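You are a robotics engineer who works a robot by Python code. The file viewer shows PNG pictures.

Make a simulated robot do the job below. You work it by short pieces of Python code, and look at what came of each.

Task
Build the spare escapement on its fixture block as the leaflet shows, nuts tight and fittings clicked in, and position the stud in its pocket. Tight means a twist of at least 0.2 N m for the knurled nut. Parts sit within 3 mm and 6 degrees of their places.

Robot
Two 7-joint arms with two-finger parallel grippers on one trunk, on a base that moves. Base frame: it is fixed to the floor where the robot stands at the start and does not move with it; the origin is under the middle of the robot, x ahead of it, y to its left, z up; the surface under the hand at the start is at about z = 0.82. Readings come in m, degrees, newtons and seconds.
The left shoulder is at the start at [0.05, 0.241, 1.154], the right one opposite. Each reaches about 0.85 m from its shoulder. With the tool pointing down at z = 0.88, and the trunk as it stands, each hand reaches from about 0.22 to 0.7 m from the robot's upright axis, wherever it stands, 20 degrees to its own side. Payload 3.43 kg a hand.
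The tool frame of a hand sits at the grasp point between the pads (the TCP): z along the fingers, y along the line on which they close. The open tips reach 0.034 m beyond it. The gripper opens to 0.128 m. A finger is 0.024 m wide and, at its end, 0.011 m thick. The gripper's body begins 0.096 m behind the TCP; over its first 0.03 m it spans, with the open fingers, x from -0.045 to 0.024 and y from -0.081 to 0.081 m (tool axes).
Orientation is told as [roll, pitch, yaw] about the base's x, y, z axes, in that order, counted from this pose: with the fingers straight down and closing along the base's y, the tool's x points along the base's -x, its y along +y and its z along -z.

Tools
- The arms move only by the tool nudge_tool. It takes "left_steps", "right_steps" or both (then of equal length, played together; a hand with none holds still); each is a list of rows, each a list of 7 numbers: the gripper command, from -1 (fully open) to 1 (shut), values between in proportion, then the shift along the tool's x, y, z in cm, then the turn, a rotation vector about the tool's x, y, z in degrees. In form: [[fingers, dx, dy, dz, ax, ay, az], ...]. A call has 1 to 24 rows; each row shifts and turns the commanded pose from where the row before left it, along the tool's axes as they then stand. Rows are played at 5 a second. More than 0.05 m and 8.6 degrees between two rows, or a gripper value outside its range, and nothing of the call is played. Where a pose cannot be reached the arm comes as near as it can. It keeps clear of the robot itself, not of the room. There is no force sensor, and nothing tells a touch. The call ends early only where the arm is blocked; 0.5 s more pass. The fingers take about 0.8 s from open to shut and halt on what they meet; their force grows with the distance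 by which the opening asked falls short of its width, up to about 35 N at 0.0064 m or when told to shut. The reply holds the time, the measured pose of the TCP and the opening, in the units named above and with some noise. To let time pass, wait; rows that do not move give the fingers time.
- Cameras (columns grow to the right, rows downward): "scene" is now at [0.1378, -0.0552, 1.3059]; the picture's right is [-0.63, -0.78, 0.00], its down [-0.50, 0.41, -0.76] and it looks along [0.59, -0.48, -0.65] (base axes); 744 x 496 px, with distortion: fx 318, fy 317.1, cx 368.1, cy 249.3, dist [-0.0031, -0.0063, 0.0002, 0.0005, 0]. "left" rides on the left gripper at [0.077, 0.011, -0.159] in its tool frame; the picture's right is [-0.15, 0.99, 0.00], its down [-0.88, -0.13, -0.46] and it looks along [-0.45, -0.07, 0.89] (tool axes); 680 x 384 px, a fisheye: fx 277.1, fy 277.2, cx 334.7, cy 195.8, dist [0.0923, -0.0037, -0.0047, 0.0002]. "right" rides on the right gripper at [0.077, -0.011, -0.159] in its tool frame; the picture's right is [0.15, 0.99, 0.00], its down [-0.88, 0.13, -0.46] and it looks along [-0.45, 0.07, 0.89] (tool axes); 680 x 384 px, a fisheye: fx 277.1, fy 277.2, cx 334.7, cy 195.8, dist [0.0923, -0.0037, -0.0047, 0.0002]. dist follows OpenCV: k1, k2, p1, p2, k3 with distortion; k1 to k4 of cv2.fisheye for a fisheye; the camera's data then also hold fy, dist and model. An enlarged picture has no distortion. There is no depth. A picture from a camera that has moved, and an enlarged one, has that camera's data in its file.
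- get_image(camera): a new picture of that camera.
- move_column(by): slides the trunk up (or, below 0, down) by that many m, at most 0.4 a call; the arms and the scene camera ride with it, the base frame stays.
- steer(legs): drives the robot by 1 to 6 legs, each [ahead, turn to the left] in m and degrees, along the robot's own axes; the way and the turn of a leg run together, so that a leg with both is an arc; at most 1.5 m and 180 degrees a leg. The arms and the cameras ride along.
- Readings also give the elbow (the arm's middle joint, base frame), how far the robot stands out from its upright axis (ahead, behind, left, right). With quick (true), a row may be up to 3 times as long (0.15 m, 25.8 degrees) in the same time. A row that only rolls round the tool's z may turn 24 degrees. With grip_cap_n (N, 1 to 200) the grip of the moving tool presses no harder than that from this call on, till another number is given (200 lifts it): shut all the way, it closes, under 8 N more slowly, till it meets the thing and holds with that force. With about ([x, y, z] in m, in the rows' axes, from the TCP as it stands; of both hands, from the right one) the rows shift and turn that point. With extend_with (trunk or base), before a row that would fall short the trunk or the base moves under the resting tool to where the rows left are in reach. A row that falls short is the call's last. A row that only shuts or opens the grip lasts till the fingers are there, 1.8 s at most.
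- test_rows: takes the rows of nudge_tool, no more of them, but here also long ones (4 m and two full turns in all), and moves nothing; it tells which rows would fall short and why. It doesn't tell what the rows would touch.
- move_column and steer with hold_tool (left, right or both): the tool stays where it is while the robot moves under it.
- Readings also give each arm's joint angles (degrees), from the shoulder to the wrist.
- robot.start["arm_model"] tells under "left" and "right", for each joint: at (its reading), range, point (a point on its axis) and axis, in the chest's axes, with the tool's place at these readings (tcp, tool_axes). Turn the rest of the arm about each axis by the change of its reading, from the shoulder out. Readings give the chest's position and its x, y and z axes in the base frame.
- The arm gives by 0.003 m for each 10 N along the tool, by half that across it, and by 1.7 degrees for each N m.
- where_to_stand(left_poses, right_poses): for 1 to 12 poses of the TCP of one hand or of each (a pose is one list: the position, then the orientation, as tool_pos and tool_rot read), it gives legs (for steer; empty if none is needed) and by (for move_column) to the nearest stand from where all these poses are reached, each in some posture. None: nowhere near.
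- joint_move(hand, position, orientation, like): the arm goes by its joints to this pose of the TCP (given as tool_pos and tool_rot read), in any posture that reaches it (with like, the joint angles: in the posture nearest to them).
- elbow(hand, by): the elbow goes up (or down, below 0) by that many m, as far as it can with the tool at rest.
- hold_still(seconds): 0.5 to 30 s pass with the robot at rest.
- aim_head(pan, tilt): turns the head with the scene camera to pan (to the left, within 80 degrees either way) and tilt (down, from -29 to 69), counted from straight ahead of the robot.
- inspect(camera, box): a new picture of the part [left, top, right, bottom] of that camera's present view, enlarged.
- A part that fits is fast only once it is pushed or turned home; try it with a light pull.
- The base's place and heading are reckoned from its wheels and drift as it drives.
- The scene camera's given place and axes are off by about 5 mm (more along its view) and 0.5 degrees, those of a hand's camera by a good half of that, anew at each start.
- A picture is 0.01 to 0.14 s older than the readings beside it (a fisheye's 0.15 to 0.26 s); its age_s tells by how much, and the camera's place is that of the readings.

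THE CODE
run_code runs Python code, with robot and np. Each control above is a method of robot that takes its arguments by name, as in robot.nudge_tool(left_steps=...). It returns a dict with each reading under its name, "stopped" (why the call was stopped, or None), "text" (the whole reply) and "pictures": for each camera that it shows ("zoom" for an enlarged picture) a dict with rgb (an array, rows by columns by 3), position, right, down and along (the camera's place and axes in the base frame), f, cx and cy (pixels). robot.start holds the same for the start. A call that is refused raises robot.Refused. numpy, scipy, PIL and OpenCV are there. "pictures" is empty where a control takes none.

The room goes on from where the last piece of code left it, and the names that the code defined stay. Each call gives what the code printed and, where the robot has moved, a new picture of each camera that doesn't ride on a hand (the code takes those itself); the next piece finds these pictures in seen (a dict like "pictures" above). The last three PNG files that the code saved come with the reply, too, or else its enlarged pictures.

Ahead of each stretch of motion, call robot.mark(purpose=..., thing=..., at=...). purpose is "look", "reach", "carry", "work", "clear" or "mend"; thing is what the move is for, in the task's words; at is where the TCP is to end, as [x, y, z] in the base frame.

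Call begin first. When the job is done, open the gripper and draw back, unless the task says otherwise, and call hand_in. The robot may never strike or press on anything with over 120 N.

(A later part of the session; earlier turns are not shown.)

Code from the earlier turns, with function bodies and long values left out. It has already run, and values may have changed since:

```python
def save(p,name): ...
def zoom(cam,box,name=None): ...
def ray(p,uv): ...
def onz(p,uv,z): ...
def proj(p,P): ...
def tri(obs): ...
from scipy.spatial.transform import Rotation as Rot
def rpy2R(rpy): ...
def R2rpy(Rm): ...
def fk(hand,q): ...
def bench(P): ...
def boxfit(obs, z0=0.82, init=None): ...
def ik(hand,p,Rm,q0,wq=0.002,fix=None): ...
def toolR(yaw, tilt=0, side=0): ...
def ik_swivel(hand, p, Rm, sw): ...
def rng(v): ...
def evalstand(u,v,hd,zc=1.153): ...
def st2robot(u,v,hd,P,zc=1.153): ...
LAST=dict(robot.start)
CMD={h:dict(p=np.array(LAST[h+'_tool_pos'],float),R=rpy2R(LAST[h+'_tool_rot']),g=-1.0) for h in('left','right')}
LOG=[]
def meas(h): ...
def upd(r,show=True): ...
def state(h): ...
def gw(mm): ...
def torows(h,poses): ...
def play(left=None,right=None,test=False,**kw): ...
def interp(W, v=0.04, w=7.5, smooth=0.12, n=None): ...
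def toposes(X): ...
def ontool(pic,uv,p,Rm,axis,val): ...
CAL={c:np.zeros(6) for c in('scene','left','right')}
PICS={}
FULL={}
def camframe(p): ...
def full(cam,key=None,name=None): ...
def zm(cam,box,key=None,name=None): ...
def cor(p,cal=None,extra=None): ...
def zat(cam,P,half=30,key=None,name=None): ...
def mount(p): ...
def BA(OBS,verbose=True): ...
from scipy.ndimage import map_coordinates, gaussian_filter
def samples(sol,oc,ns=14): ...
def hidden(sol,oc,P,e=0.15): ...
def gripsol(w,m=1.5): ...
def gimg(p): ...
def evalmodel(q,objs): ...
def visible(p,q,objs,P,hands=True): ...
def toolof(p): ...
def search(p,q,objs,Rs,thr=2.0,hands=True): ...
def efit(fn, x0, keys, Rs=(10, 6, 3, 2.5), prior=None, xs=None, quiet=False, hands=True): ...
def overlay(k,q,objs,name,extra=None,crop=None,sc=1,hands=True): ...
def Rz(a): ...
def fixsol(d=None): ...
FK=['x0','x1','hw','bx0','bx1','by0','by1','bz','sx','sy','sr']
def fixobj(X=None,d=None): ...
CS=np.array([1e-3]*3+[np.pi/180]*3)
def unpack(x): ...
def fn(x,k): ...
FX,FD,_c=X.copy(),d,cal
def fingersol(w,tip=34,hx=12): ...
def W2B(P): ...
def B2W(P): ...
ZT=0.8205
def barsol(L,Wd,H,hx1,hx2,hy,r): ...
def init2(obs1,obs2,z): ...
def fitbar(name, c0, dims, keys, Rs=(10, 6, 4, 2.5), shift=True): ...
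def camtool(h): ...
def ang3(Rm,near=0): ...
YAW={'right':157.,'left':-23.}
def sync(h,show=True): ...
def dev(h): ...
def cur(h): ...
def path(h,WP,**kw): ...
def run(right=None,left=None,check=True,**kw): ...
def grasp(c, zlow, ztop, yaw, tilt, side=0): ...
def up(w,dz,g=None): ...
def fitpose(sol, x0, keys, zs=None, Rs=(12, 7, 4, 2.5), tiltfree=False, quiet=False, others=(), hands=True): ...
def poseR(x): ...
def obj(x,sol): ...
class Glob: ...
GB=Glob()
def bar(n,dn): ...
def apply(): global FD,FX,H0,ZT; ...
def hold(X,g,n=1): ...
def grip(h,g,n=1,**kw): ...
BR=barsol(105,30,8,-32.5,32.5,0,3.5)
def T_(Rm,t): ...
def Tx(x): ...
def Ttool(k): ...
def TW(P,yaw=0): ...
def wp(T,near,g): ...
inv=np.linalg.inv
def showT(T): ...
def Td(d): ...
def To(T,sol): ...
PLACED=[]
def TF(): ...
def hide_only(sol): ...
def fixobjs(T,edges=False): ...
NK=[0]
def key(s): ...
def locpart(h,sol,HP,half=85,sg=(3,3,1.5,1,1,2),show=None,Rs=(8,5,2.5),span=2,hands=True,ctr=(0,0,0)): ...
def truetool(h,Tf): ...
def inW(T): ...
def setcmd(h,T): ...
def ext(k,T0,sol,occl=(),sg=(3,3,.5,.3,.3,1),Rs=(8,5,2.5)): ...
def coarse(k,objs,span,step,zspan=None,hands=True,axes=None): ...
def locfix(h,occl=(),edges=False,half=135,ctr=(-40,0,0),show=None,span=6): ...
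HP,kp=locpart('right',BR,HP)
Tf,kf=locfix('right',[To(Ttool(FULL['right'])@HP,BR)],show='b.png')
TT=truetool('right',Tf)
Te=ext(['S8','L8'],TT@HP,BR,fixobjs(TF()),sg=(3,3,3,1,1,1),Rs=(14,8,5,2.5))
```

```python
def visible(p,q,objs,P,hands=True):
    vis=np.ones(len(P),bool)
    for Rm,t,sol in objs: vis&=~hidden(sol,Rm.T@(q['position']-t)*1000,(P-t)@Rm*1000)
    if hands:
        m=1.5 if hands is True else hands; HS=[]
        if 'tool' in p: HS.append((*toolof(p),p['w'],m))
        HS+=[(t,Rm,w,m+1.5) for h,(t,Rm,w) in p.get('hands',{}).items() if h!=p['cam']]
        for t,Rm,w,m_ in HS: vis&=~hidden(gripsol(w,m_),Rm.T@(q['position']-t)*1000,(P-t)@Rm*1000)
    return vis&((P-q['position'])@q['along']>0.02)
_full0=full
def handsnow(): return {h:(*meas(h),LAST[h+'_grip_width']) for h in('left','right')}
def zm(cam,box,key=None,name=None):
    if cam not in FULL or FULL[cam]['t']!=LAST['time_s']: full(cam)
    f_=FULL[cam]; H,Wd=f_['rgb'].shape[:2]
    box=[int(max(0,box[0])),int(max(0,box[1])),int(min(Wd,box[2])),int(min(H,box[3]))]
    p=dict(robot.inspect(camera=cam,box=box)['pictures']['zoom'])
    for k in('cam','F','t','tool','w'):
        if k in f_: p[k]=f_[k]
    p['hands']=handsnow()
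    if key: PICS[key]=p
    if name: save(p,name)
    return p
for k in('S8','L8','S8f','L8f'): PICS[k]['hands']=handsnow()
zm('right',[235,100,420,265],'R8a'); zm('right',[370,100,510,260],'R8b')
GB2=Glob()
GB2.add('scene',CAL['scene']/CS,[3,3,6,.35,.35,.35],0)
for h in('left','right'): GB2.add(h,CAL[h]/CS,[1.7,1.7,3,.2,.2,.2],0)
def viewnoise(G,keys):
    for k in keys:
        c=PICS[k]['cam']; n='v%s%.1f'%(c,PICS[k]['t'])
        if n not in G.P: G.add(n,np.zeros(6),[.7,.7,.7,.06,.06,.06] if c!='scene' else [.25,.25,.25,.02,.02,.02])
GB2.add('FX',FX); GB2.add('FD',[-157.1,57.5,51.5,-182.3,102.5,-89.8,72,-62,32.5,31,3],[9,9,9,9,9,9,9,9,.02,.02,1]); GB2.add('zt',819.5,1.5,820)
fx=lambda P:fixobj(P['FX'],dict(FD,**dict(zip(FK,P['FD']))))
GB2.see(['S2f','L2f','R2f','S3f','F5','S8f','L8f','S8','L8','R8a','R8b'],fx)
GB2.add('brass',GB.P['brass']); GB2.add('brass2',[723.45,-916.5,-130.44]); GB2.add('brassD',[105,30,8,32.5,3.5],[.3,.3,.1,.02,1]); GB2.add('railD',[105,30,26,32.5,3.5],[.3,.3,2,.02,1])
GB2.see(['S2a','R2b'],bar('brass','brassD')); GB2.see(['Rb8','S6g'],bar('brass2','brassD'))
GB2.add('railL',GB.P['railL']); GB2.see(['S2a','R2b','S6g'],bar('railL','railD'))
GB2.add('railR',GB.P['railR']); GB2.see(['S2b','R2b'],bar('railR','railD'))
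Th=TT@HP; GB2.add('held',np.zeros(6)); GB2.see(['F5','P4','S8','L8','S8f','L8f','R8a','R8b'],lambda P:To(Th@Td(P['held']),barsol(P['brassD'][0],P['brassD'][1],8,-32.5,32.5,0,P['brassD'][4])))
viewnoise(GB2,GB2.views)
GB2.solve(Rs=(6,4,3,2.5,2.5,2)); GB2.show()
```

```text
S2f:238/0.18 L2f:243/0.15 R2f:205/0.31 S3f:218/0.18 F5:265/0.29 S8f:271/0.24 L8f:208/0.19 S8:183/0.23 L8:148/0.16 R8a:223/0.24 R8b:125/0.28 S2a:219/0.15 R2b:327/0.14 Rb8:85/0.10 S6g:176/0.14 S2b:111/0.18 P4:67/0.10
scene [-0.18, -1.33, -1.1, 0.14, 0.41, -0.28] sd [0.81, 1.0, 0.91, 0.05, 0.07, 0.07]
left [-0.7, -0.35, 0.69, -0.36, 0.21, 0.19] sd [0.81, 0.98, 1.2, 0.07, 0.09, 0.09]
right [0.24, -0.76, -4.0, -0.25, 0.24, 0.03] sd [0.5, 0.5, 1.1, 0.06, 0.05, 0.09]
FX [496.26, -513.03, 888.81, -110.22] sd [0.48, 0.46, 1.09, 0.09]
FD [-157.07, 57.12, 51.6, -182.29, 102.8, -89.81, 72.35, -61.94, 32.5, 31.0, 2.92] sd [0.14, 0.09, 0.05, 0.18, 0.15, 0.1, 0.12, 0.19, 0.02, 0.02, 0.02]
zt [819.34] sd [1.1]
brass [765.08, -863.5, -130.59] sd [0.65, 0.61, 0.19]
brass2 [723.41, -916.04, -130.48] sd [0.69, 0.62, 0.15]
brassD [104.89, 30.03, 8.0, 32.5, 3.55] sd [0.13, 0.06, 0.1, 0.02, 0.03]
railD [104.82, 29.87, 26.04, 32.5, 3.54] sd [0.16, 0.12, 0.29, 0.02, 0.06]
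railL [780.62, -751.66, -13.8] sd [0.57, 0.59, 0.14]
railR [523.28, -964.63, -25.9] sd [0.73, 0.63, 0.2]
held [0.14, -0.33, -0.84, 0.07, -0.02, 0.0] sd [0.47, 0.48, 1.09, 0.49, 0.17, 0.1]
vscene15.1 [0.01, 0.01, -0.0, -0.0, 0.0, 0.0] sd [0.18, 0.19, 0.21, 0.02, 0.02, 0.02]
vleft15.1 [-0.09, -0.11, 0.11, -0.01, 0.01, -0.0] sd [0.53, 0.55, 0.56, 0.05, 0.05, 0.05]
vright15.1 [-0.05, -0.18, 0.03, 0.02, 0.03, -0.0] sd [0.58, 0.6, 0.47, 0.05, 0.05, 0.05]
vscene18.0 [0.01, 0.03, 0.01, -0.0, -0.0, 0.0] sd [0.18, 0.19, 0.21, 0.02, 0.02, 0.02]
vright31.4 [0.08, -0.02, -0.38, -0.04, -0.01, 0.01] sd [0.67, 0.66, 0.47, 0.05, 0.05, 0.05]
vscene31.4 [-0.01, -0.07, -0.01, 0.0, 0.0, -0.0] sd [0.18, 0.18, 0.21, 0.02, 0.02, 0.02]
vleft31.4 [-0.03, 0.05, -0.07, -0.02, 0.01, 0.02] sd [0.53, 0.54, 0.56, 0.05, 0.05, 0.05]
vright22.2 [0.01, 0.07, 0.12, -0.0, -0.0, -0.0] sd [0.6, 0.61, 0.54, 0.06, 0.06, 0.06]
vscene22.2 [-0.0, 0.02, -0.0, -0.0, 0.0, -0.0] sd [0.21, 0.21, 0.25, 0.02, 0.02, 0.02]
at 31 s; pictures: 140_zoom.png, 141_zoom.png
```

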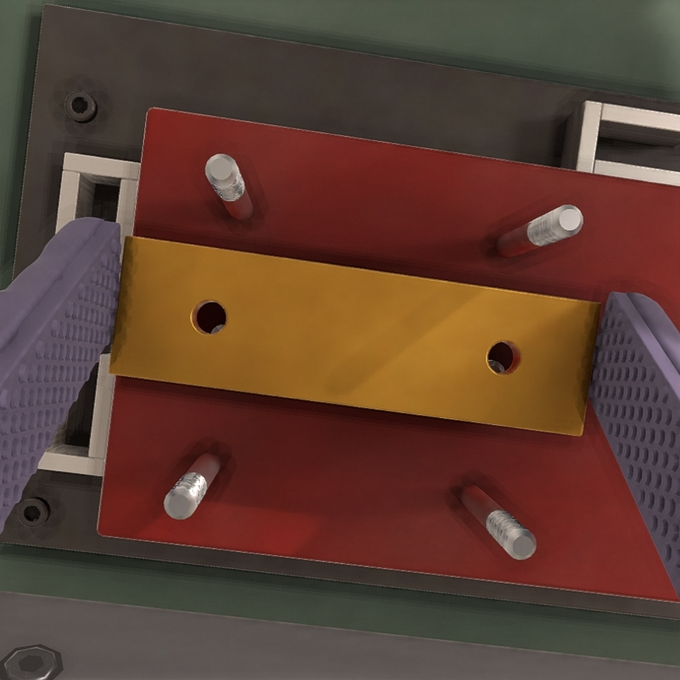

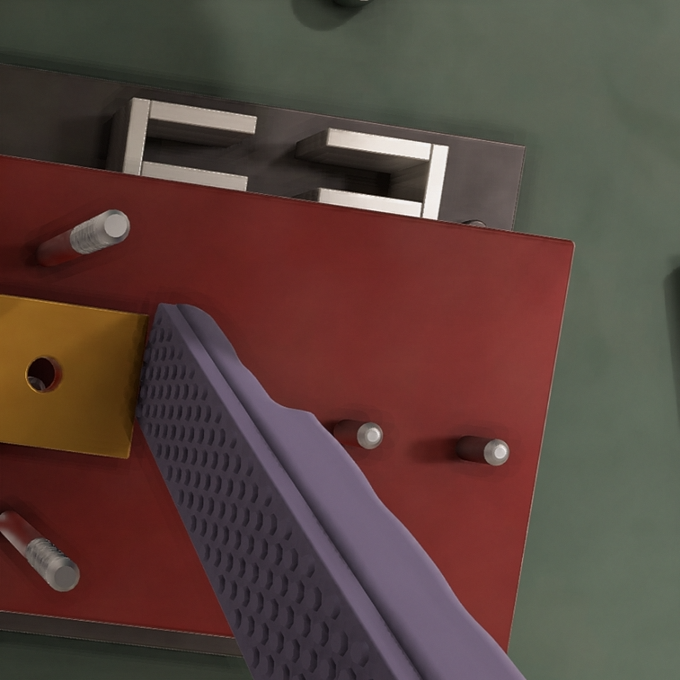

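```python
GB=GB2; apply()
def settle(X,n=3): return np.vstack([X,hold(X,X[-1][6],n)])
def relook(h,sol,show=None,**kw):
    global HP,TT
    HP,kp=locpart(h,sol,HP,**kw)
    Tf,kf=locfix(h,[To(Ttool(FULL[h])@HP,sol)],show=show,span=3,edges=EDGES)
    TT=truetool(h,Tf); print('part in W',inW(TT@HP)); return inW(TT@HP)
EDGES=False
relook('right',BR); setcmd('right',TT)
def toW(h,P,yaw,g=None): return wp(TW(P,yaw)@inv(HP),YAW[h],CMD[h]['g'] if g is None else g)
X=settle(path('right',[toW('right',[0,0,8],180)],v=0.006,smooth=0.1)); print(len(X))
run(right=X); dev('right')
relook('right',BR,show='a.png')
```

```text
P6: 66/72 edges, median |e| 0.16 px, inl 0.95
  part moved in hand by [-0.37 -0.15 -0.35  0.14  0.01 -0.03]
  F7: 198/198 edges, median |e| 0.25 px, inl 0.93
  fixture seen off by [ 0.1  -0.21 -0.48 -0.04 -0.02  0.02]
part in W [  1.74  -3.89  17.47   0.29  -0.33 179.8 ]
  true minus cmd W [ 1.44 -3.78  1.27] [ 0.07  0.3  -0.18]
6
right dev W mm [-0.66  1.91  0.38] deg [0.1  0.21 0.3 ] | reading-cam [-0.32 -0.97  0.31] w 104.3 q [90, 50, -90, 102, -69, 100, -114] elbow W [258. -45. 266.] chest 1.155 t 32.6
  P8: 64/72 edges, median |e| 0.18 px, inl 0.94
  part moved in hand by [ 0.   -0.01  0.01 -0.17  0.15  0.01]
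  F9: 197/197 edges, median |e| 0.23 px, inl 0.94
  fixture seen off by [-0.98  0.35  0.79 -0.06  0.06 -0.06]
part in W [   0.2     1.63    7.59   -0.34   -0.   -179.63]
at 33 s; pictures: scene, a.png
```

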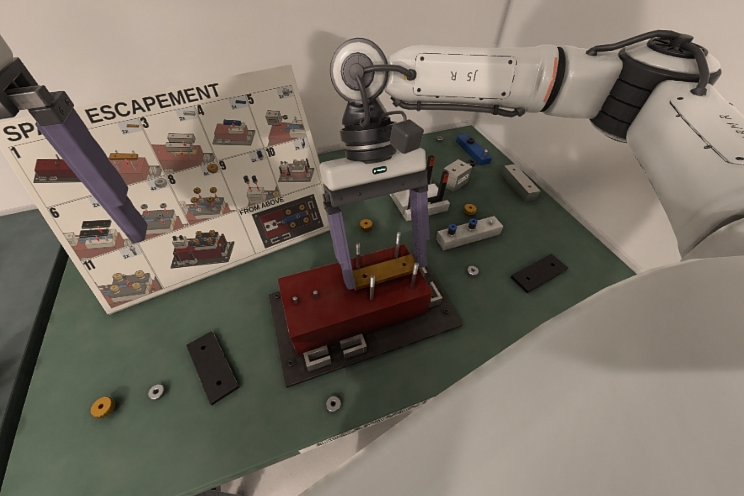

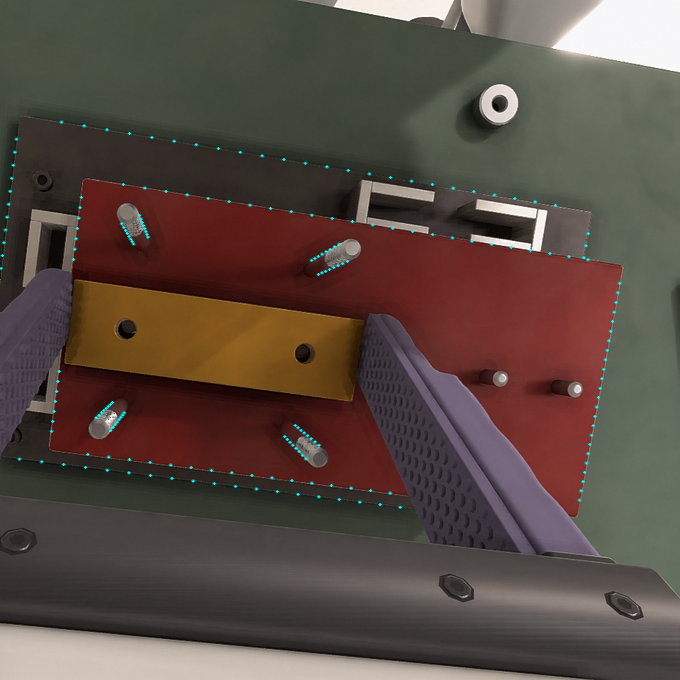

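```python
setcmd('right',TT)
X=settle(path('right',[toW('right',[0,0,5.5],180)],v=0.003,smooth=0.05)); print(len(X))
run(right=X); dev('right')
relook('right',BR,show=None)
zat('right',W2B([0,0,10]),62,name='a.png')
print([ (l['time_s'],l['right_joint angles']) for l in LOG[-5:]])
```

```text
true minus cmd W [ 0.26  1.52 -0.41] [0.16 0.15 0.36]
5
right dev W mm [-1.36  2.04 -0.63] deg [-0.38 -0.34 -0.09] | reading-cam [-0.5  -0.53  0.25] w 104.3 q [89, 49, -90, 101, -69, 100, -114] elbow W [260. -42. 263.] chest 1.155 t 33.7
  P10: 63/72 edges, median |e| 0.14 px, inl 0.94
  part moved in hand by [-0.02 -0.02 -0.02 -0.07  0.06  0.  ]
  F11: 191/193 edges, median |e| 0.23 px, inl 0.95
  fixture seen off by [-1.01  1.72 -0.36 -0.1  -0.02  0.04]
part in W [ -0.11   0.08   5.24   0.22   0.38 179.87]
[(27.7, [99.3, 69.9, -88.3, 82.5, -67.4, 88.4, -58.9]), (30.9, [90.5, 50.3, -89.9, 102.5, -67.5, 100.3, -113.4]), (31.4, [90.5, 50.4, -89.8, 102.6, -67.5, 100.4, -113.3]), (32.6, [89.6, 49.5, -90.3, 101.6, -69.0, 99.7, -114.4]), (33.7, [89.3, 49.3, -90.4, 101.2, -68.8, 99.7, -114.0])]
at 34 s; pictures: scene, a.png
```

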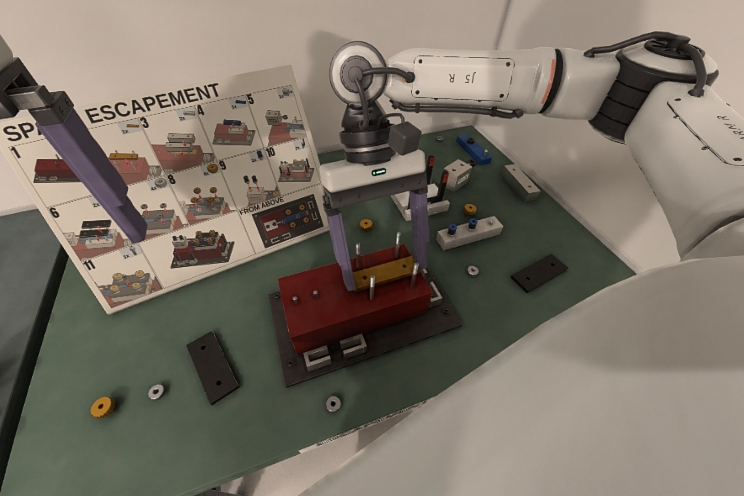

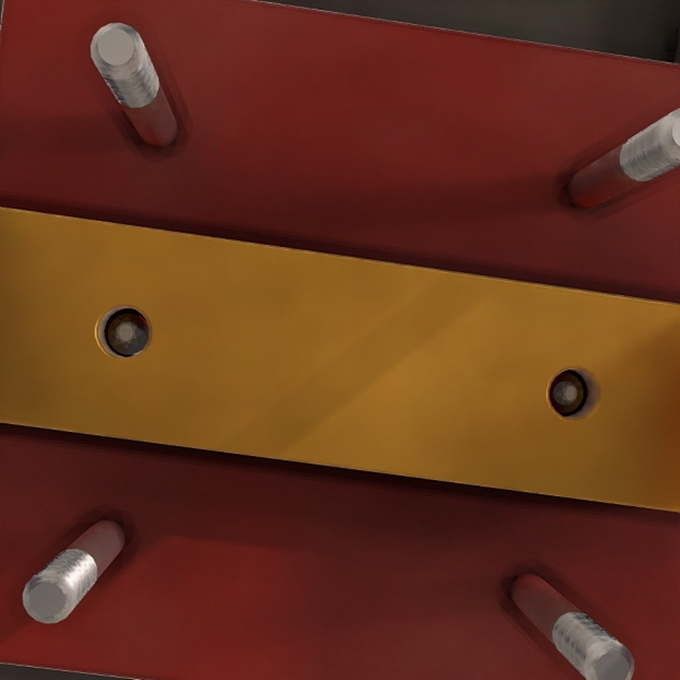

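```python
def setpos(h,T):
    c=CMD[h]; print('  true minus cmd W',((T[:3,3]-c['p'])@Rz(FX[3])*1000).round(2),(Rot.from_matrix(T[:3,:3]@c['R'].T).as_rotvec(degrees=True)@Rz(FX[3])).round(2)); c['p']=T[:3,3].copy()
def rel(h,d,g=None,dyaw=0):
    w=cur(h); w[:3]+=Rz(FX[3])@np.array(d,float)/1000; w[3]+=dyaw
    if g is not None: w[6]=g
    return w
setpos('right',TT)
X=settle(path('right',[rel('right',[0.1,-0.05,-5.7])],v=0.003,smooth=0.05),2); print(len(X))
run(right=X); dev('right')
relook('right',BR)
zat('scene',W2B([0,0,5]),42,name='a.png')
```

```text
true minus cmd W [-0.32  0.25 -0.27] [-0.29 -0.32 -0.13]
5
right dev W mm [-1.84  1.32  0.8 ] deg [-0.2  -0.04 -0.12] | reading-cam [-0.25 -0.5   0.08] w 104.3 q [89, 49, -90, 101, -69, 99, -114] elbow W [260. -45. 258.] chest 1.155 t 34.8
  P12: 68/72 edges, median |e| 0.22 px, inl 0.88
  part moved in hand by [ 0.14 -0.01 -0.3  -0.02  0.23  0.02]
  F13: 189/190 edges, median |e| 0.19 px, inl 0.95
  fixture seen off by [-1.83  1.25 -0.38  0.    0.05  0.02]
part in W [ -0.34   0.18   0.41   0.11   0.38 179.88]
at 35 s; pictures: scene, a.png
```

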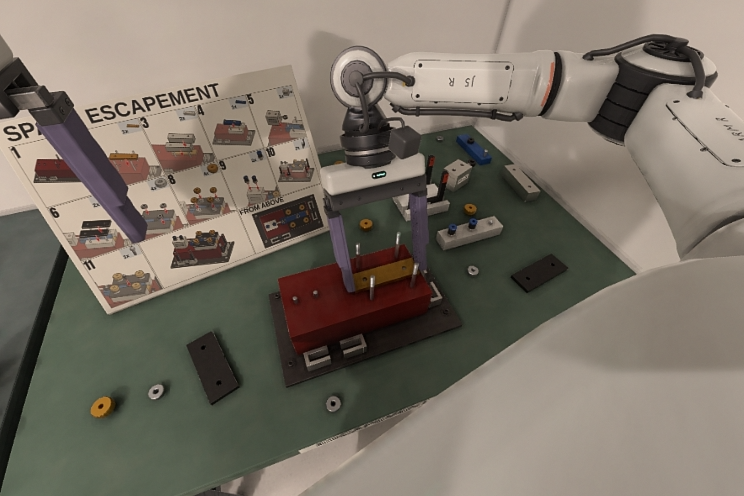

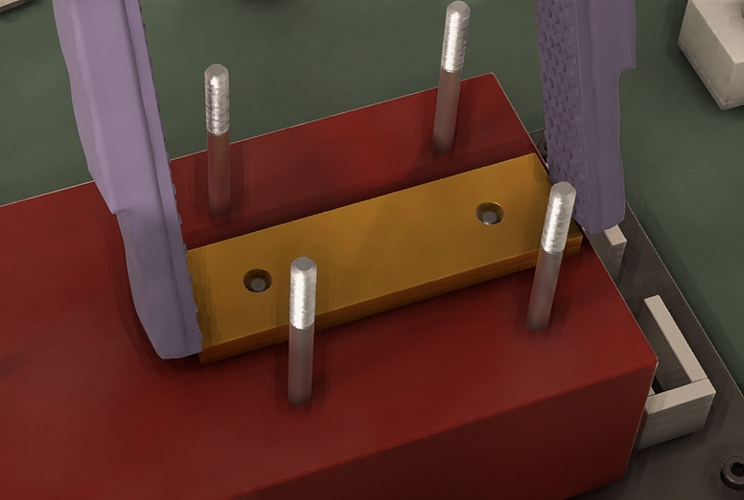

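```python
q=cor('S2')
A=onz(q,(340,226),ZT+.006); B=onz(q,(108,311),ZT+.006); e1=(A-B)/np.linalg.norm(A-B)
d=ray(q,(291,65))[0]; t=((A-q['position'])@e1)/(d@e1); Ttop=q['position']+d*t
print('leaflet',B2W(A).round(0),B2W(B).round(0),B2W(Ttop).round(0))
qa=cor('S2a'); qb=cor('R2b')
for n,pa,pb in(('back fork L',(334,264),(59,413)),('back fork R',(541,220),(151,426)),('front fork L',(422,384),(37,514)),('front fork R',(639,335),(119,526))):
    X_,e_=tri([(qa,pa),(qb,pb)]); print(n,B2W(X_).round(1),e_)
for n,pa,pb in(('cyl hole1',(143,279),(190,466)),('cyl hole2',(188,251),(227,452)),('eye',(243,230),(271,437)),('slide pin',(321,172),(362,398)),('nutR',(234,487),(122,588)),('washB',(66,100),(372,157))):
    X_,e_=tri([(cor('S2b'),pa),(qb,pb)]); print(n,B2W(X_).round(1),e_)
print('nutB',B2W(tri([(cor('Rb3'),(348,345)),(q,(339,163.5))])[0]).round(1),'nutM',B2W(tri([(cor('R2'),(332.5,26.5)),(q,(366,222))])[0]).round(1))
print('wall corner',B2W(tri([(cor('Rb4'),(680,60)),(cor('Rb4'),(680,60.1))])[0]) if 0 else '')
# wall corner line: intersect the two vertical planes through it
def vplane(q,uv): 
    d=ray(q,uv); d=d[:,:2]/np.linalg.norm(d[:,:2],axis=1,keepdims=True); d=d.mean(0); return np.array([-d[1],d[0]]),q['position'][:2]
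n1,o1=vplane(cor('Rb4'),[(680,60),(340,300)]); n2,o2=vplane(cor('R2b'),[(679,30),(595,93)]); n3,o3=vplane(q,[(510,0),(478,120)])
Aa=np.array([n1,n2,n3]); xy=np.linalg.lstsq(Aa,np.array([n1@o1,n2@o2,n3@o3]),rcond=None)[0]; print('corner',B2W(np.r_[xy,.82]).round(0))
print('bench corner',B2W(onz(cor('Rb4'),(311,326),ZT)).round(0))
```

```text
leaflet [-19. 190. -63.] [-438.  128.  -63.] [-44. 358. 188.]
back fork L [131.6 239.5  25.1] [1.52, 1.52]
back fork R [198.7 239.6  25. ] [1.36, 1.36]
front fork L [131.9 181.   24.3] [1.74, 1.74]
front fork R [198.2 179.8  25.1] [1.77, 1.77]
cyl hole1 [262.8 235.  -22.5] [0.35, 0.35]
cyl hole2 [290.6 247.  -23.6] [0.17, 0.17]
eye [328.7 262.7 -32.3] [0.57, 0.57]
slide pin [390.7 294.4 -35.6] [0.28, 0.28]
nutR [256.9 141.6 -54.2] [0.02, 0.02]
washB [335.6 422.9 -61.1] [0.16, 0.16]
nutB [ 37.8 387.1 -54.2] nutM [ 29.9 170.4 -49.8]
wall corner 
corner [493. 482. -69.]
bench corner [466. 469. -69.]
at 35 s; pictures: none, as the robot has not moved
```

```python
OBST={}
def addbox(n,c,half,yaw=0,Rm=None): OBST[n]=(np.array(c,float),np.array(half,float),Rz(yaw) if Rm is None else Rm)
a_,b_,t_=B2W(A),B2W(B),B2W(Ttop); ex=(a_-b_)/np.linalg.norm(a_-b_); ey=(t_-a_)/np.linalg.norm(t_-a_); ez=np.cross(ex,ey)
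addbox('leaflet',(b_+t_)/2-ez*3,[np.linalg.norm(a_-b_)/2,np.linalg.norm(t_-a_)/2,5],Rm=np.stack([ex,ey,ez],1))
addbox('wallR',[974,0,0],[500,3000,3000]); addbox('wallB',[0,976,0],[3000,500,3000]); addbox('table',[-30,155,-90],[492,314,20.5])
addbox('block',[-50,0,-31],[107.3,51.6,31])
for sx in(-1,1):
    for sy in(-1,1): addbox('stud%d%d'%(sx,sy),[32.5*sx,31*sy,28],[3,3,28])
addbox('forkB',[165,239.5,-22],[39,6,47.5]); addbox('forkF',[165,180.5,-22],[39,6,47.5]); addbox('forkrack',[165,210,-58],[48,48,12])
addbox('cyl',[285,244,-46],[45,20,24],23); addbox('slide',[392,345,-52],[15,60,18]); addbox('rack',[215,84,-45],[65,18,25],0)
addbox('railL',np.r_[B2W(np.r_[GB.P['railL'][:2]/1000,0])[:2],-56.5],[52.5,15,13],GB.P['railL'][2]-FX[3]); addbox('railR',np.r_[B2W(np.r_[GB.P['railR'][:2]/1000,0])[:2],-56.5],[52.5,15,13],GB.P['railR'][2]-FX[3])
def boxpts(x0,x1,y0,y1,z0,z1,st=9):
    g=np.stack(np.meshgrid(*[np.linspace(a_,b_,max(2,int(np.ceil((b_-a_)/st))+1)) for a_,b_ in((x0,x1),(y0,y1),(z0,z1))]),-1).reshape(-1,3)
    m=(np.isclose(g[:,0],x0)|np.isclose(g[:,0],x1)|np.isclose(g[:,1],y0)|np.isclose(g[:,1],y1)|np.isclose(g[:,2],z0)|np.isclose(g[:,2],z1)); return g[m]
def handpts(h,wmm):
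    w=wmm/2; sy=-11 if h=='right' else 11; P=[boxpts(-25,25,-66,66,-150,-96,14),boxpts(-46,-24,-18,18,-140,-96,14),boxpts(-42,42,-42,42,-280,-150,20),boxpts(55,100,sy-18,sy+18,-195,-148,14)]
    for s in(1,-1): P+=[boxpts(-12,12,*sorted((s*w,s*(w+11.5))),-10,34,6),boxpts(-12,12,*sorted((s*w,s*(w+17))),-112,-10,12)]
    return np.vstack(P)
def sdf(P,ob):
    c,hf,Rm=ob; d=np.abs((P-c)@Rm)-hf; return np.linalg.norm(np.maximum(d,0),axis=1)+np.minimum(d.max(1),0)
def clear(h,X,held=None,skip=(),top=5,wmin=0):
    X=np.vstack([cur(h),X]); Y=np.vstack([np.linspace(X[i],X[i+1],3,endpoint=False) for i in range(len(X)-1)]+[X[-1:]]); best={}
    for i,x in enumerate(Y):
        P=handpts(h,max((1-x[6])*64.1,wmin))
        if held is not None: P=np.vstack([P,held[1]@held[0][:3,:3].T+held[0][:3,3]*1000])
        P=B2W(P@toolR(*x[3:6]).T/1000+x[:3])
        for n,ob in OBST.items():
            if n in skip: continue
            d=sdf(P,ob).min()
            if n not in best or d<best[n][0]: best[n]=(d,i/3)
    print('  clearance:',', '.join('%s %.0f@%.0f'%(n,d,i) for n,(d,i) in sorted(best.items(),key=lambda v:v[1][0])[:top]),' rows',len(X)-1)
def Wp(P,z=None):
    P=W2B(list(P)+[0]*(3-len(P)))
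    if z is not None: P[2]=z
    return P
PLACED.append((inv(TF())@TW([0,0,0]),BR))
RL=barsol(105,30,26,-32.5,32.5,0,3.5)
rl=GB.P['railL']; g=grasp(rl[:2]/1000,ZT+.011,ZT+.026,rl[2]+180,-16); print(g)
c=cur('right'); G1=gw(116); G2=gw(48)
X=settle(path('right',[up(c,0.09,G1),np.r_[Wp([115,130],1.02),250,-20,0,gw(90)],np.r_[g[:2],0.985,g[3:],G2],up(g,0.035,G2)],v=0.04,w=8.2))
clear('right',X,skip=('block',)); Xnext=X
```

```text
[  0.7742  -0.7501   0.8663 166.1973 -16.       0.    ]
  clearance: stud11 12@0, stud-11 12@0, stud-1-1 16@0, stud1-1 16@0, railL 22@27  rows 30
at 35 s; pictures: none, as the robot has not moved
```

```python
robot.mark(purpose='clear',thing='brass strip',at=up(c,0.09)[:3].tolist())
grip('right',G1,1); print(LAST['right_grip_width'],LAST['time_s'])
X=settle(path('right',[up(c,0.09,G1),np.r_[Wp([115,130],1.02),250,-20,0,gw(90)],np.r_[g[:2],0.985,g[3:],G2],up(g,0.035,G2)],v=0.04,w=8.2))
run(right=X[:3]) if 0 else None
robot.mark(purpose='reach',thing='guide rail',at=g[:3].tolist())
run(right=X); dev('right')
def syncp(h,gain=0.3):
    p,Rm=camtool(h); c=CMD[h]; c['p']=p; c['R']=Rot.from_rotvec(Rot.from_matrix(Rm@c['R'].T).as_rotvec()*gain).as_matrix()@c['R']
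def locate(h,sol,x0,half=85,span=5,zs=1.0,show='a.png',others=(),Rs=(6,4,2.5),hands=True,zc=10):
    k=key('O'); x0=np.array(x0,float); zat(h,(x0[:3]+[0,0,zc])/1000,half,k)
    d=coarse(k,[obj(x0,sol)]+list(others),span,0.5,0,axes=np.eye(3),hands=hands); x1=x0.copy(); x1[:3]+=d*1000
    x=fitpose(sol,x1,[k],zs=zs,Rs=Rs,others=others,hands=hands); print('  found',x.round(2),'off',(x-x0).round(2))
    if show: overlay(k,cor(k),[obj(x,sol)]+list(others),show,hands=hands)
    return x
xr=locate('right',RL,[rl[0],rl[1],ZT*1000,rl[2]])
zat('scene',W2B([0,0,5]),42,'S9'); Te=ext('S9',TW([0,0,0]),BR,fixobjs(TF())[:1]); print('strip',inW(Te))
```

```text
0.1151 35.6
right dev W mm [-1.63  0.26 -1.15] deg [-0.02 -0.15 -0.25] | reading-cam [ 0.52 -0.7  -0.88] w 48.5 q [90, 37, -97, 42, -88, 70, 12] elbow W [199. -13. 258.] chest 1.152 t 42.6
  O14: 97/100 edges, median |e| 0.11 px, inl 0.94
  found [ 781.84 -750.57  819.48  -13.64] off [1.23 1.09 0.14 0.17]
  S9: 103/104 edges, median |e| 0.22 px, inl 0.96
strip [-0.1   0.26  0.17 -0.02 -0.19 -0.28]
at 43 s; pictures: scene, a.png
```

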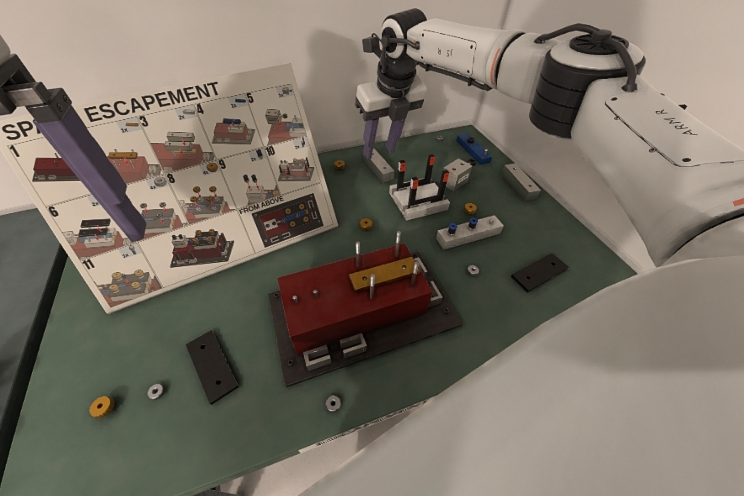

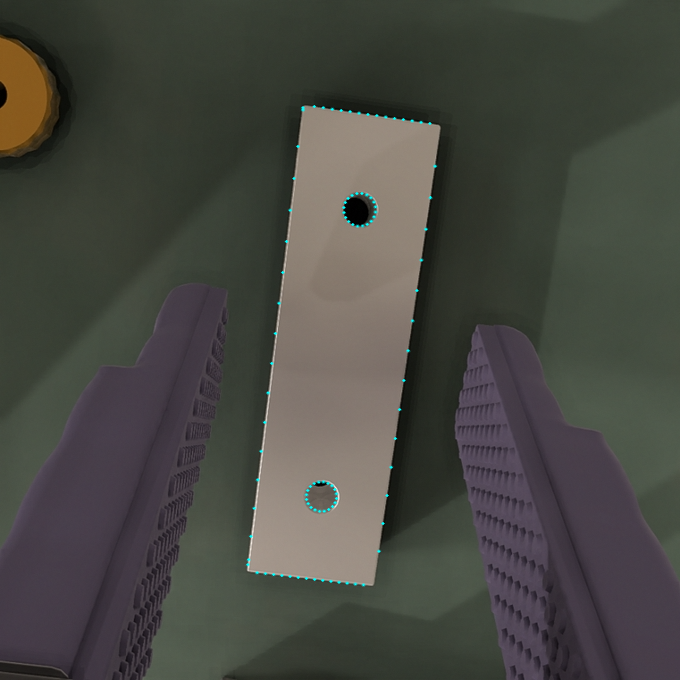

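```python
def descend(h,g,G,v=0.015,n=1):
    syncp(h); c=cur(h); w=np.r_[g[:6],G]
    keep=np.abs(w[3:6]-c[3:6])<0.35; w[3:6][keep]=c[3:6][keep]
    mid=w.copy(); mid[2]=w[2]+0.6*(c[2]-w[2])
    X=settle(path(h,[mid,w],v=v,smooth=0.12),n); run(**{h:X})
def still_there(h,sol,x,half=85,zc=10):
    k=key('C'); zat(h,(np.array(x[:3])+[0,0,zc])/1000,half,k); q=cor(k)
    d=coarse(k,[obj(x,sol)],3,0.5,6); x1=np.array(x,float); x1[:3]+=d*1000
    x2=fitpose(sol,x1,[k],Rs=(4,2.5),quiet=True); idx,px,nn,w,nv=search(PICS[k],q,[obj(x2,sol)],2.5)
    print('  check: %d/%d edges, off'%(len(idx),nv),(x2-x).round(1))
    if len(idx)<0.6*nv or np.abs(x2-x)[:2].max()>4: overlay(k,q,[obj(x2,sol)],'c.png'); raise RuntimeError('part not where expected')
g=grasp(xr[:2]/1000,xr[2]/1000+.011,xr[2]/1000+.026,xr[3]+180,-16)
descend('right',g,G2); still_there('right',RL,xr)
grip('right',gw(20),2); dev('right')
HP=inv(Ttool(full('right')))@Tx(xr); HP,kp=locpart('right',RL,HP,span=4,show='a.png',ctr=(0,0,26),half=95); print(showT(HP))
```

```text
check: 93/98 edges, off [-0.6 -1.9 -5.2  0. ]
right dev W mm [ 2.03 -0.12 -1.03] deg [ 0.04 -0.05 -0.13] | reading-cam [-0.4   0.87  1.76] w 29.5 q [86, 36, -97, 40, -88, 66, 10] elbow W [193. -13. 243.] chest 1.152 t 44.9
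  P16: 79/84 edges, median |e| 0.12 px, inl 0.91
  part moved in hand by [-0.98 -2.09 -1.42  0.26  0.02 -0.24]
[  -7.36   -0.03   47.19 -177.86    0.12  -25.07]
at 45 s; pictures: scene, a.png
```

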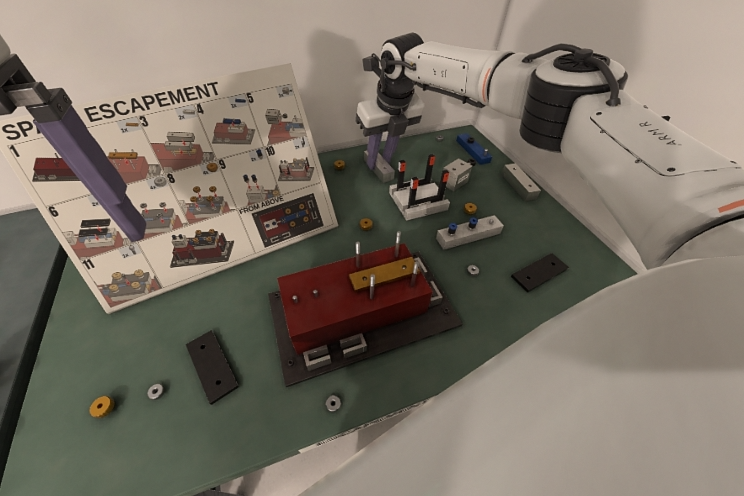

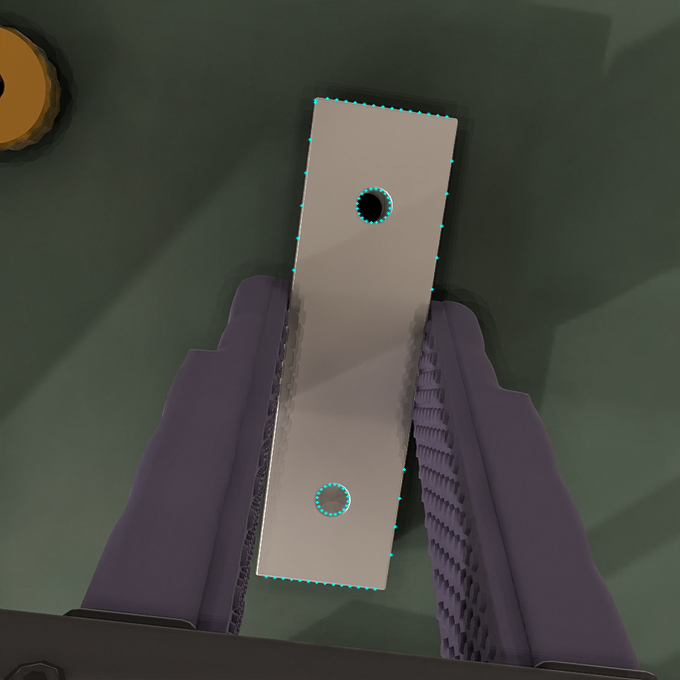

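```python
OBST.pop('railL',None); addbox('strip',[0,0,4],[52.5,15,4])
G_=CMD['right']['g']; c=cur('right')
tg=wp(TW([0,31,66],180)@inv(HP),250,G_); print(tg)
zc=tg[2]+0.015
X=settle(path('right',[up(c,0.04,G_),np.r_[c[:2]*.9+tg[:2]*.1,zc-0.01,c[3]+8,c[4:]],np.r_[tg[:2],zc,tg[3:]],tg],v=0.04,w=8))
clear('right',X,held=(HP,boxpts(-52.5,52.5,-15,15,0,26,5)),skip=('table',),wmin=30)
robot.mark(purpose='carry',thing='guide rail',at=wp(TW([0,31,0],180)@inv(HP),250,G_)[:3].tolist())
run(right=X); dev('right')
relook('right',RL,show='a.png',ctr=(0,0,26),half=95)
```

```text
[  0.523   -0.5292   1.0022 249.7547 -16.0433   0.378    0.688 ]
  clearance: stud-11 10@15, stud11 10@15, forkB 33@3, forkrack 36@1, stud1-1 44@15  rows 18
right dev W mm [-0.74  1.29  2.16] deg [-0.23 -0.41 -0.05] | reading-cam [ 0.07  0.68 -0.26] w 29.5 q [106, 67, -92, 119, -72, 83, -25] elbow W [ 328. -112.  301.] chest 1.152 t 48.6
  P17: 84/85 edges, median |e| 0.12 px, inl 0.96
  part moved in hand by [-0.01  0.04  0.06  0.09 -0.24  0.01]
  F18: 139/139 edges, median |e| 0.25 px, inl 0.87
  fixture seen off by [-0.68  0.43  0.37 -0.02 -0.04  0.1 ]
part in W [  0.39  31.61  67.82   0.3    0.13 179.86]
at 49 s; pictures: scene, a.png
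```

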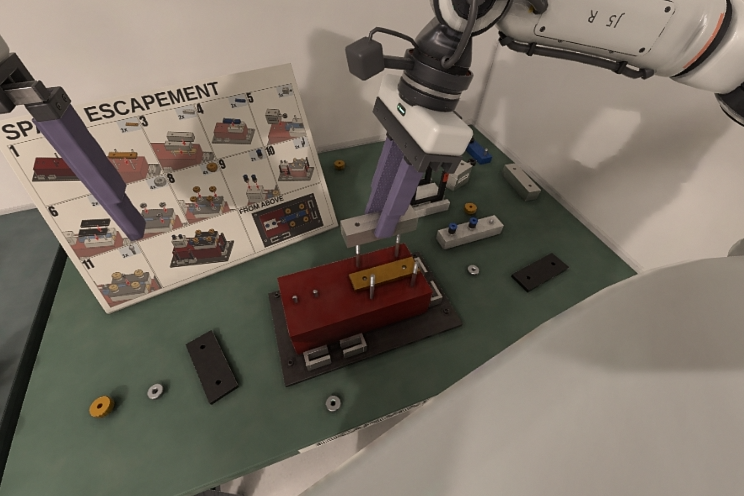

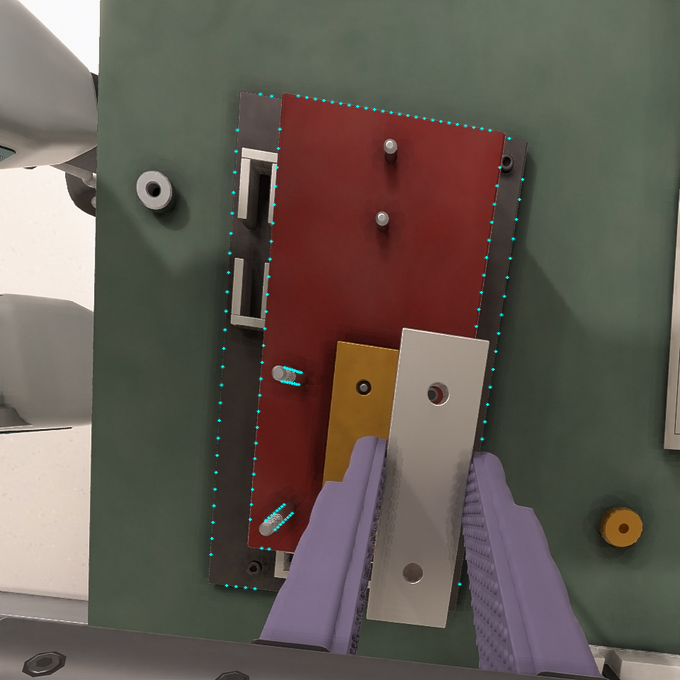

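```python
def moveW(h,P,yaw=None,v=0.005,n=2,g=None,via=None,rot=False):
    # bring the held part to P (W mm) from the last visual fix; the hand's turn is changed only if asked
    setpos(h,TT); M=TT@HP; now=inW(M); dR=np.eye(3)
    if rot: dR=TW(P,yaw)[:3,:3]@M[:3,:3].T
    elif yaw is not None:
        dy=(yaw-now[5]+180)%360-180
        if abs(dy)>0.35: dR=Rz(dy)
    def w_(P):
        p=W2B(P)+dR@(TT[:3,3]-M[:3,3]); return np.r_[p,ang3(dR@CMD[h]['R'],YAW[h]),CMD[h]['g'] if g is None else g]
    X=settle(path(h,[w_(p) for p in (via or [])]+[w_(P)],v=v,smooth=0.08),n); run(**{h:X})
moveW('right',[0,31,58.5],180)
s=relook('right',RL,ctr=(0,0,26),half=95)
if np.hypot(s[0],s[1]-31)<1.3:
    moveW('right',[0,31,51],180,v=0.004,via=[[0,31,57]])
    s=relook('right',RL,ctr=(0,0,26),half=95); dev('right')
zat('scene',W2B([0,31,50]),50,name='a.png')
```

```text
true minus cmd W [0.07 0.81 1.8 ] [-0.21 -0.37 -0.15]
  P19: 86/87 edges, median |e| 0.19 px, inl 0.95
  part moved in hand by [ 0.02  0.16  0.04  0.37 -0.07 -0.01]
  F20: 134/137 edges, median |e| 0.28 px, inl 0.90
  fixture seen off by [-1.07 -0.59  0.98 -0.02 -0.01  0.11]
part in W [  0.29  29.87  58.17   0.58   0.12 179.86]
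  true minus cmd W [ 0.27 -1.04 -0.36] [-0.13 -0.42 -0.13]
  P21: 85/87 edges, median |e| 0.21 px, inl 0.95
  part moved in hand by [-0.02  0.04 -0.04  0.1   0.09 -0.01]
  F22: 139/140 edges, median |e| 0.24 px, inl 0.88
  fixture seen off by [-0.07  0.17 -0.34 -0.04 -0.05  0.06]
part in W [ -0.17  31.63  51.04   0.82   0.16 179.91]
right dev W mm [-0.34  1.03 -0.29] deg [-0.3  -0.42 -0.02] | reading-cam [-0.94  1.48  0.15] w 29.5 q [103, 67, -93, 120, -74, 81, -25] elbow W [ 330. -111.  294.] chest 1.152 t 50.8
at 51 s; pictures: scene, a.png
```

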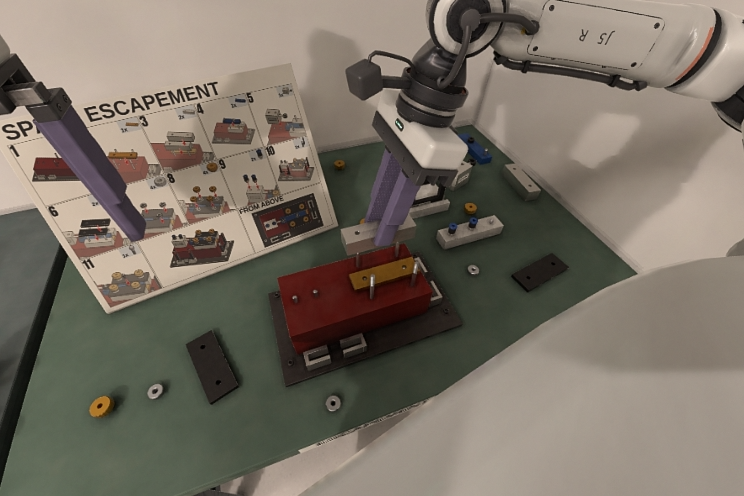

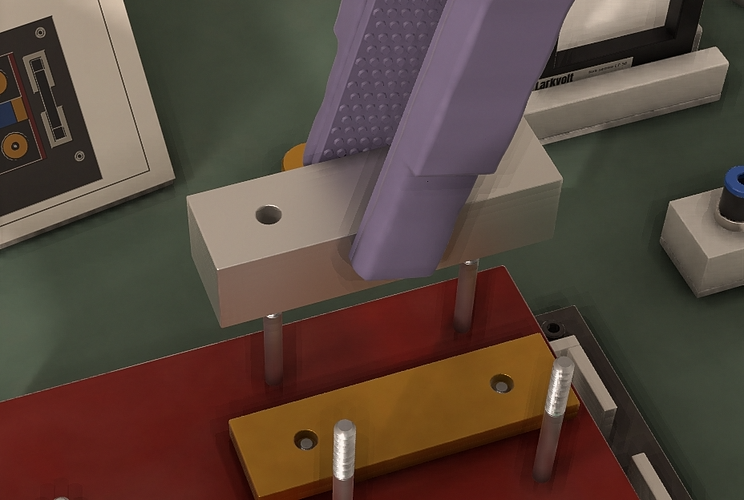

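```python
moveW('right',[-0.1,31.3,-0.3],None,v=0.011,via=[[-0.1,31.3,6]])
s=relook('right',RL,ctr=(0,0,26),half=95); dev('right')
zat('scene',W2B([0,31,20]),50,name='a.png')
```

```text
true minus cmd W [-0.15  0.79  0.07] [-0.27 -0.37 -0.08]
  P23: 80/87 edges, median |e| 0.24 px, inl 0.81
  part moved in hand by [ 0.09 -0.02  0.14 -0.08 -0.3   0.03]
  F24: 141/157 edges, median |e| 0.33 px, inl 0.96
  fixture seen off by [-0.79 -0.02 -0.53  0.02 -0.1   0.01]
part in W [ -0.18  30.92   0.97   0.65  -0.19 179.9 ]
right dev W mm [-0.83 -0.52  0.62] deg [-0.15 -0.43 -0.1 ] | reading-cam [0.48 0.85 0.52] w 29.5 q [97, 68, -96, 121, -81, 75, -25] elbow W [ 332. -113.  279.] chest 1.152 t 52.5
at 53 s; pictures: scene, a.png
```

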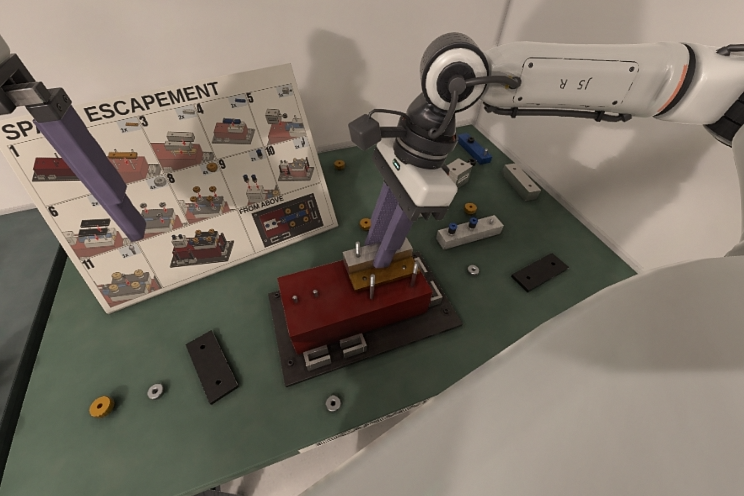

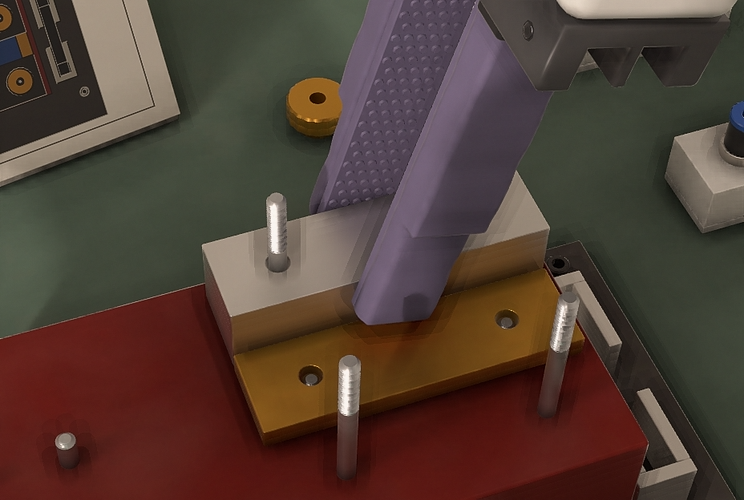

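```python
PLACED.append((inv(TF())@TW([0,31,0]),RL)); addbox('rail1',[0,31,13],[52.5,15,13])
c=cur('right'); G1=gw(41); G2=gw(124)
robot.mark(purpose='clear',thing='guide rail',at=up(c,0.07)[:3].tolist())
grip('right',G1,1)
rr=GB.P['railR']; g=grasp(rr[:2]/1000,ZT+.008,ZT+.026,rr[2]+270,12); print(g)
X=settle(path('right',[up(c,0.08,G1),np.r_[Wp([370,170],1.0),g[3:],G2],up(g,0.07,G2),up(g,0.035,G2)],v=0.04,w=8))
clear('right',X,skip=('table',),top=7)
robot.mark(purpose='reach',thing='second guide rail',at=g[:3].tolist())
run(right=X); dev('right')
xr=locate('right',RL,[rr[0],rr[1],ZT*1000,rr[2]])
zat('scene',W2B([0,15,15]),45,'S10'); zat('left',W2B([0,15,15]),57,'L10'); Te=ext(['S10','L10'],TW([0,31,0]),RL,fixobjs(TF())[:2],sg=(3,3,2,.3,.3,1)); print('rail',inW(Te))
overlay('S10',cor('S10'),[To(Te,RL)]+fixobjs(TF())[:2],'b.png')
```

```text
[  0.5254  -0.9603   0.8631 244.1031  12.       0.    ]
  clearance: strip 3@0, rail1 5@0, block 11@0, railR 20@16, stud11 20@0, stud-11 22@0, stud1-1 24@0  rows 19
right dev W mm [ 1.15 -0.83  0.6 ] deg [-0.13 -0.06 -0.01] | reading-cam [-1.07  0.57  0.41] w 124.0 q [94, 68, -102, 54, -96, 85, -85] elbow W [ 334. -112.  268.] chest 1.153 t 57.2
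  O25: 106/106 edges, median |e| 0.29 px, inl 0.99
  found [ 523.52 -964.86  819.52  -25.8 ] off [ 0.24 -0.24  0.17  0.1 ]
  S10: 96/97 edges, median |e| 0.33 px, inl 0.94
  L10: 95/96 edges, median |e| 0.42 px, inl 0.91
rail [-0.69 30.37  0.86  0.02  0.11 -0.08]
at 57 s; pictures: scene, a.png, b.png
```

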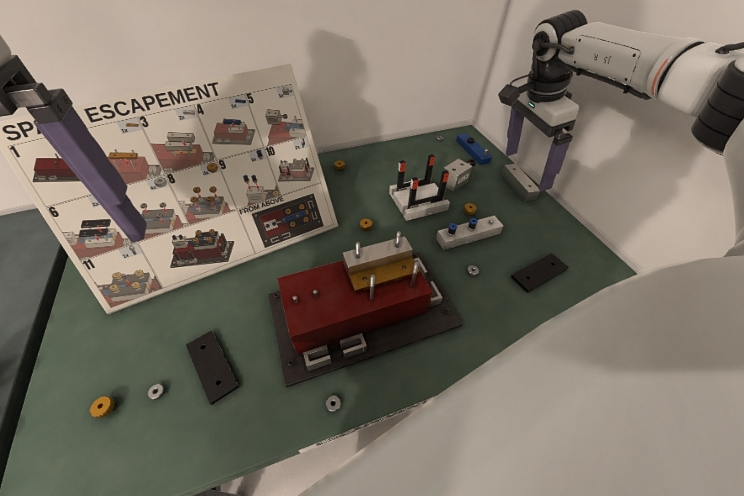

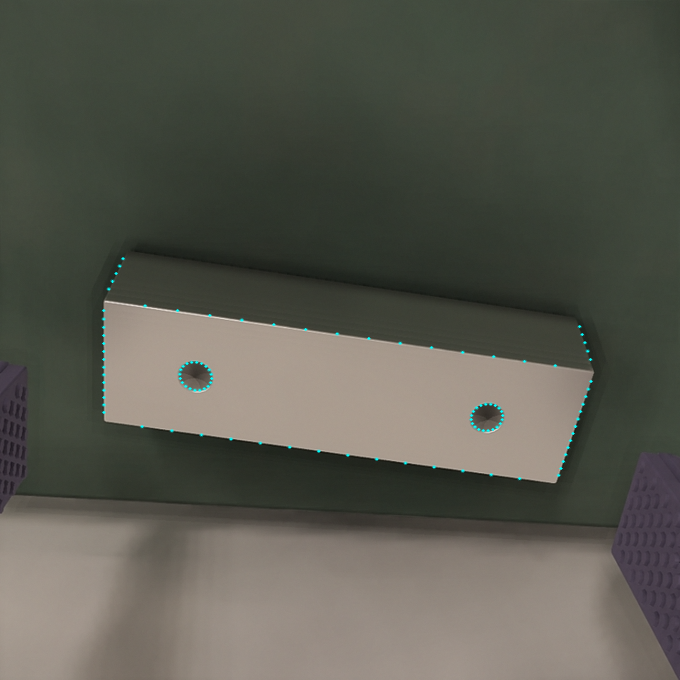

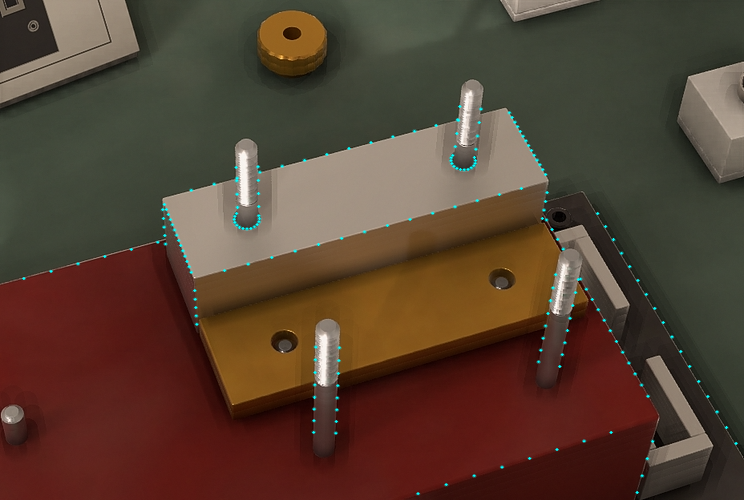

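```python
RL=barsol(105,30,26.7,-32.5,32.5,0,3.5); PLACED[-1]=(PLACED[-1][0],RL)
g=grasp(xr[:2]/1000,xr[2]/1000+.008,xr[2]/1000+.026,xr[3]+270,12)
descend('right',g,G2); still_there('right',RL,xr)
grip('right',gw(95),2); dev('right')
HP=inv(Ttool(full('right')))@Tx(xr); HP,kp=locpart('right',RL,HP,span=4,ctr=(0,0,26),half=95); print(showT(HP))
assert 0.102<LAST['right_grip_width']<0.106
OBST.pop('railR',None)
G_=CMD['right']['g']; c=cur('right')
tg=wp(TW([0,-31,64],0)@inv(HP),160,G_); print(tg)
zc=tg[2]+0.012
X=settle(path('right',[up(c,0.06,G_),np.r_[c[:2]*.8+tg[:2]*.2,zc-0.02,c[3]-12,c[4:]],np.r_[tg[:2],zc,tg[3:]],tg],v=0.04,w=8))
clear('right',X,held=(HP,boxpts(-52.5,52.5,-15,15,0,26,5)),skip=('table',),wmin=105,top=8)
Xn=X
```

```text
check: 106/106 edges, off [-0.1 -0.2 -1.9 -0. ]
right dev W mm [ 0.77 -0.75  0.33] deg [-0.08  0.01 -0.14] | reading-cam [-0.78 -0.54 -0.7 ] w 104.6 q [89, 67, -102, 53, -94, 80, -84] elbow W [ 329. -107.  257.] chest 1.153 t 59.6
  P27: 78/78 edges, median |e| 0.21 px, inl 0.92
  part moved in hand by [-0.68 -0.41 -0.77 -0.13  0.12 -0.12]
[   5.09    0.1    44.77 -121.15 -120.88   12.6 ]
[  0.4712  -0.5037   0.9977 159.6532  11.8902   0.0104  -0.4821]
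  clearance: stud-1-1 8@16, stud1-1 8@16, stud11 22@12, slide 36@0, wallR 38@1, stud-11 39@14, rail1 44@12, strip 56@16  rows 19
at 60 s; pictures: scene, 233_zoom.png, 238_zoom.png
```

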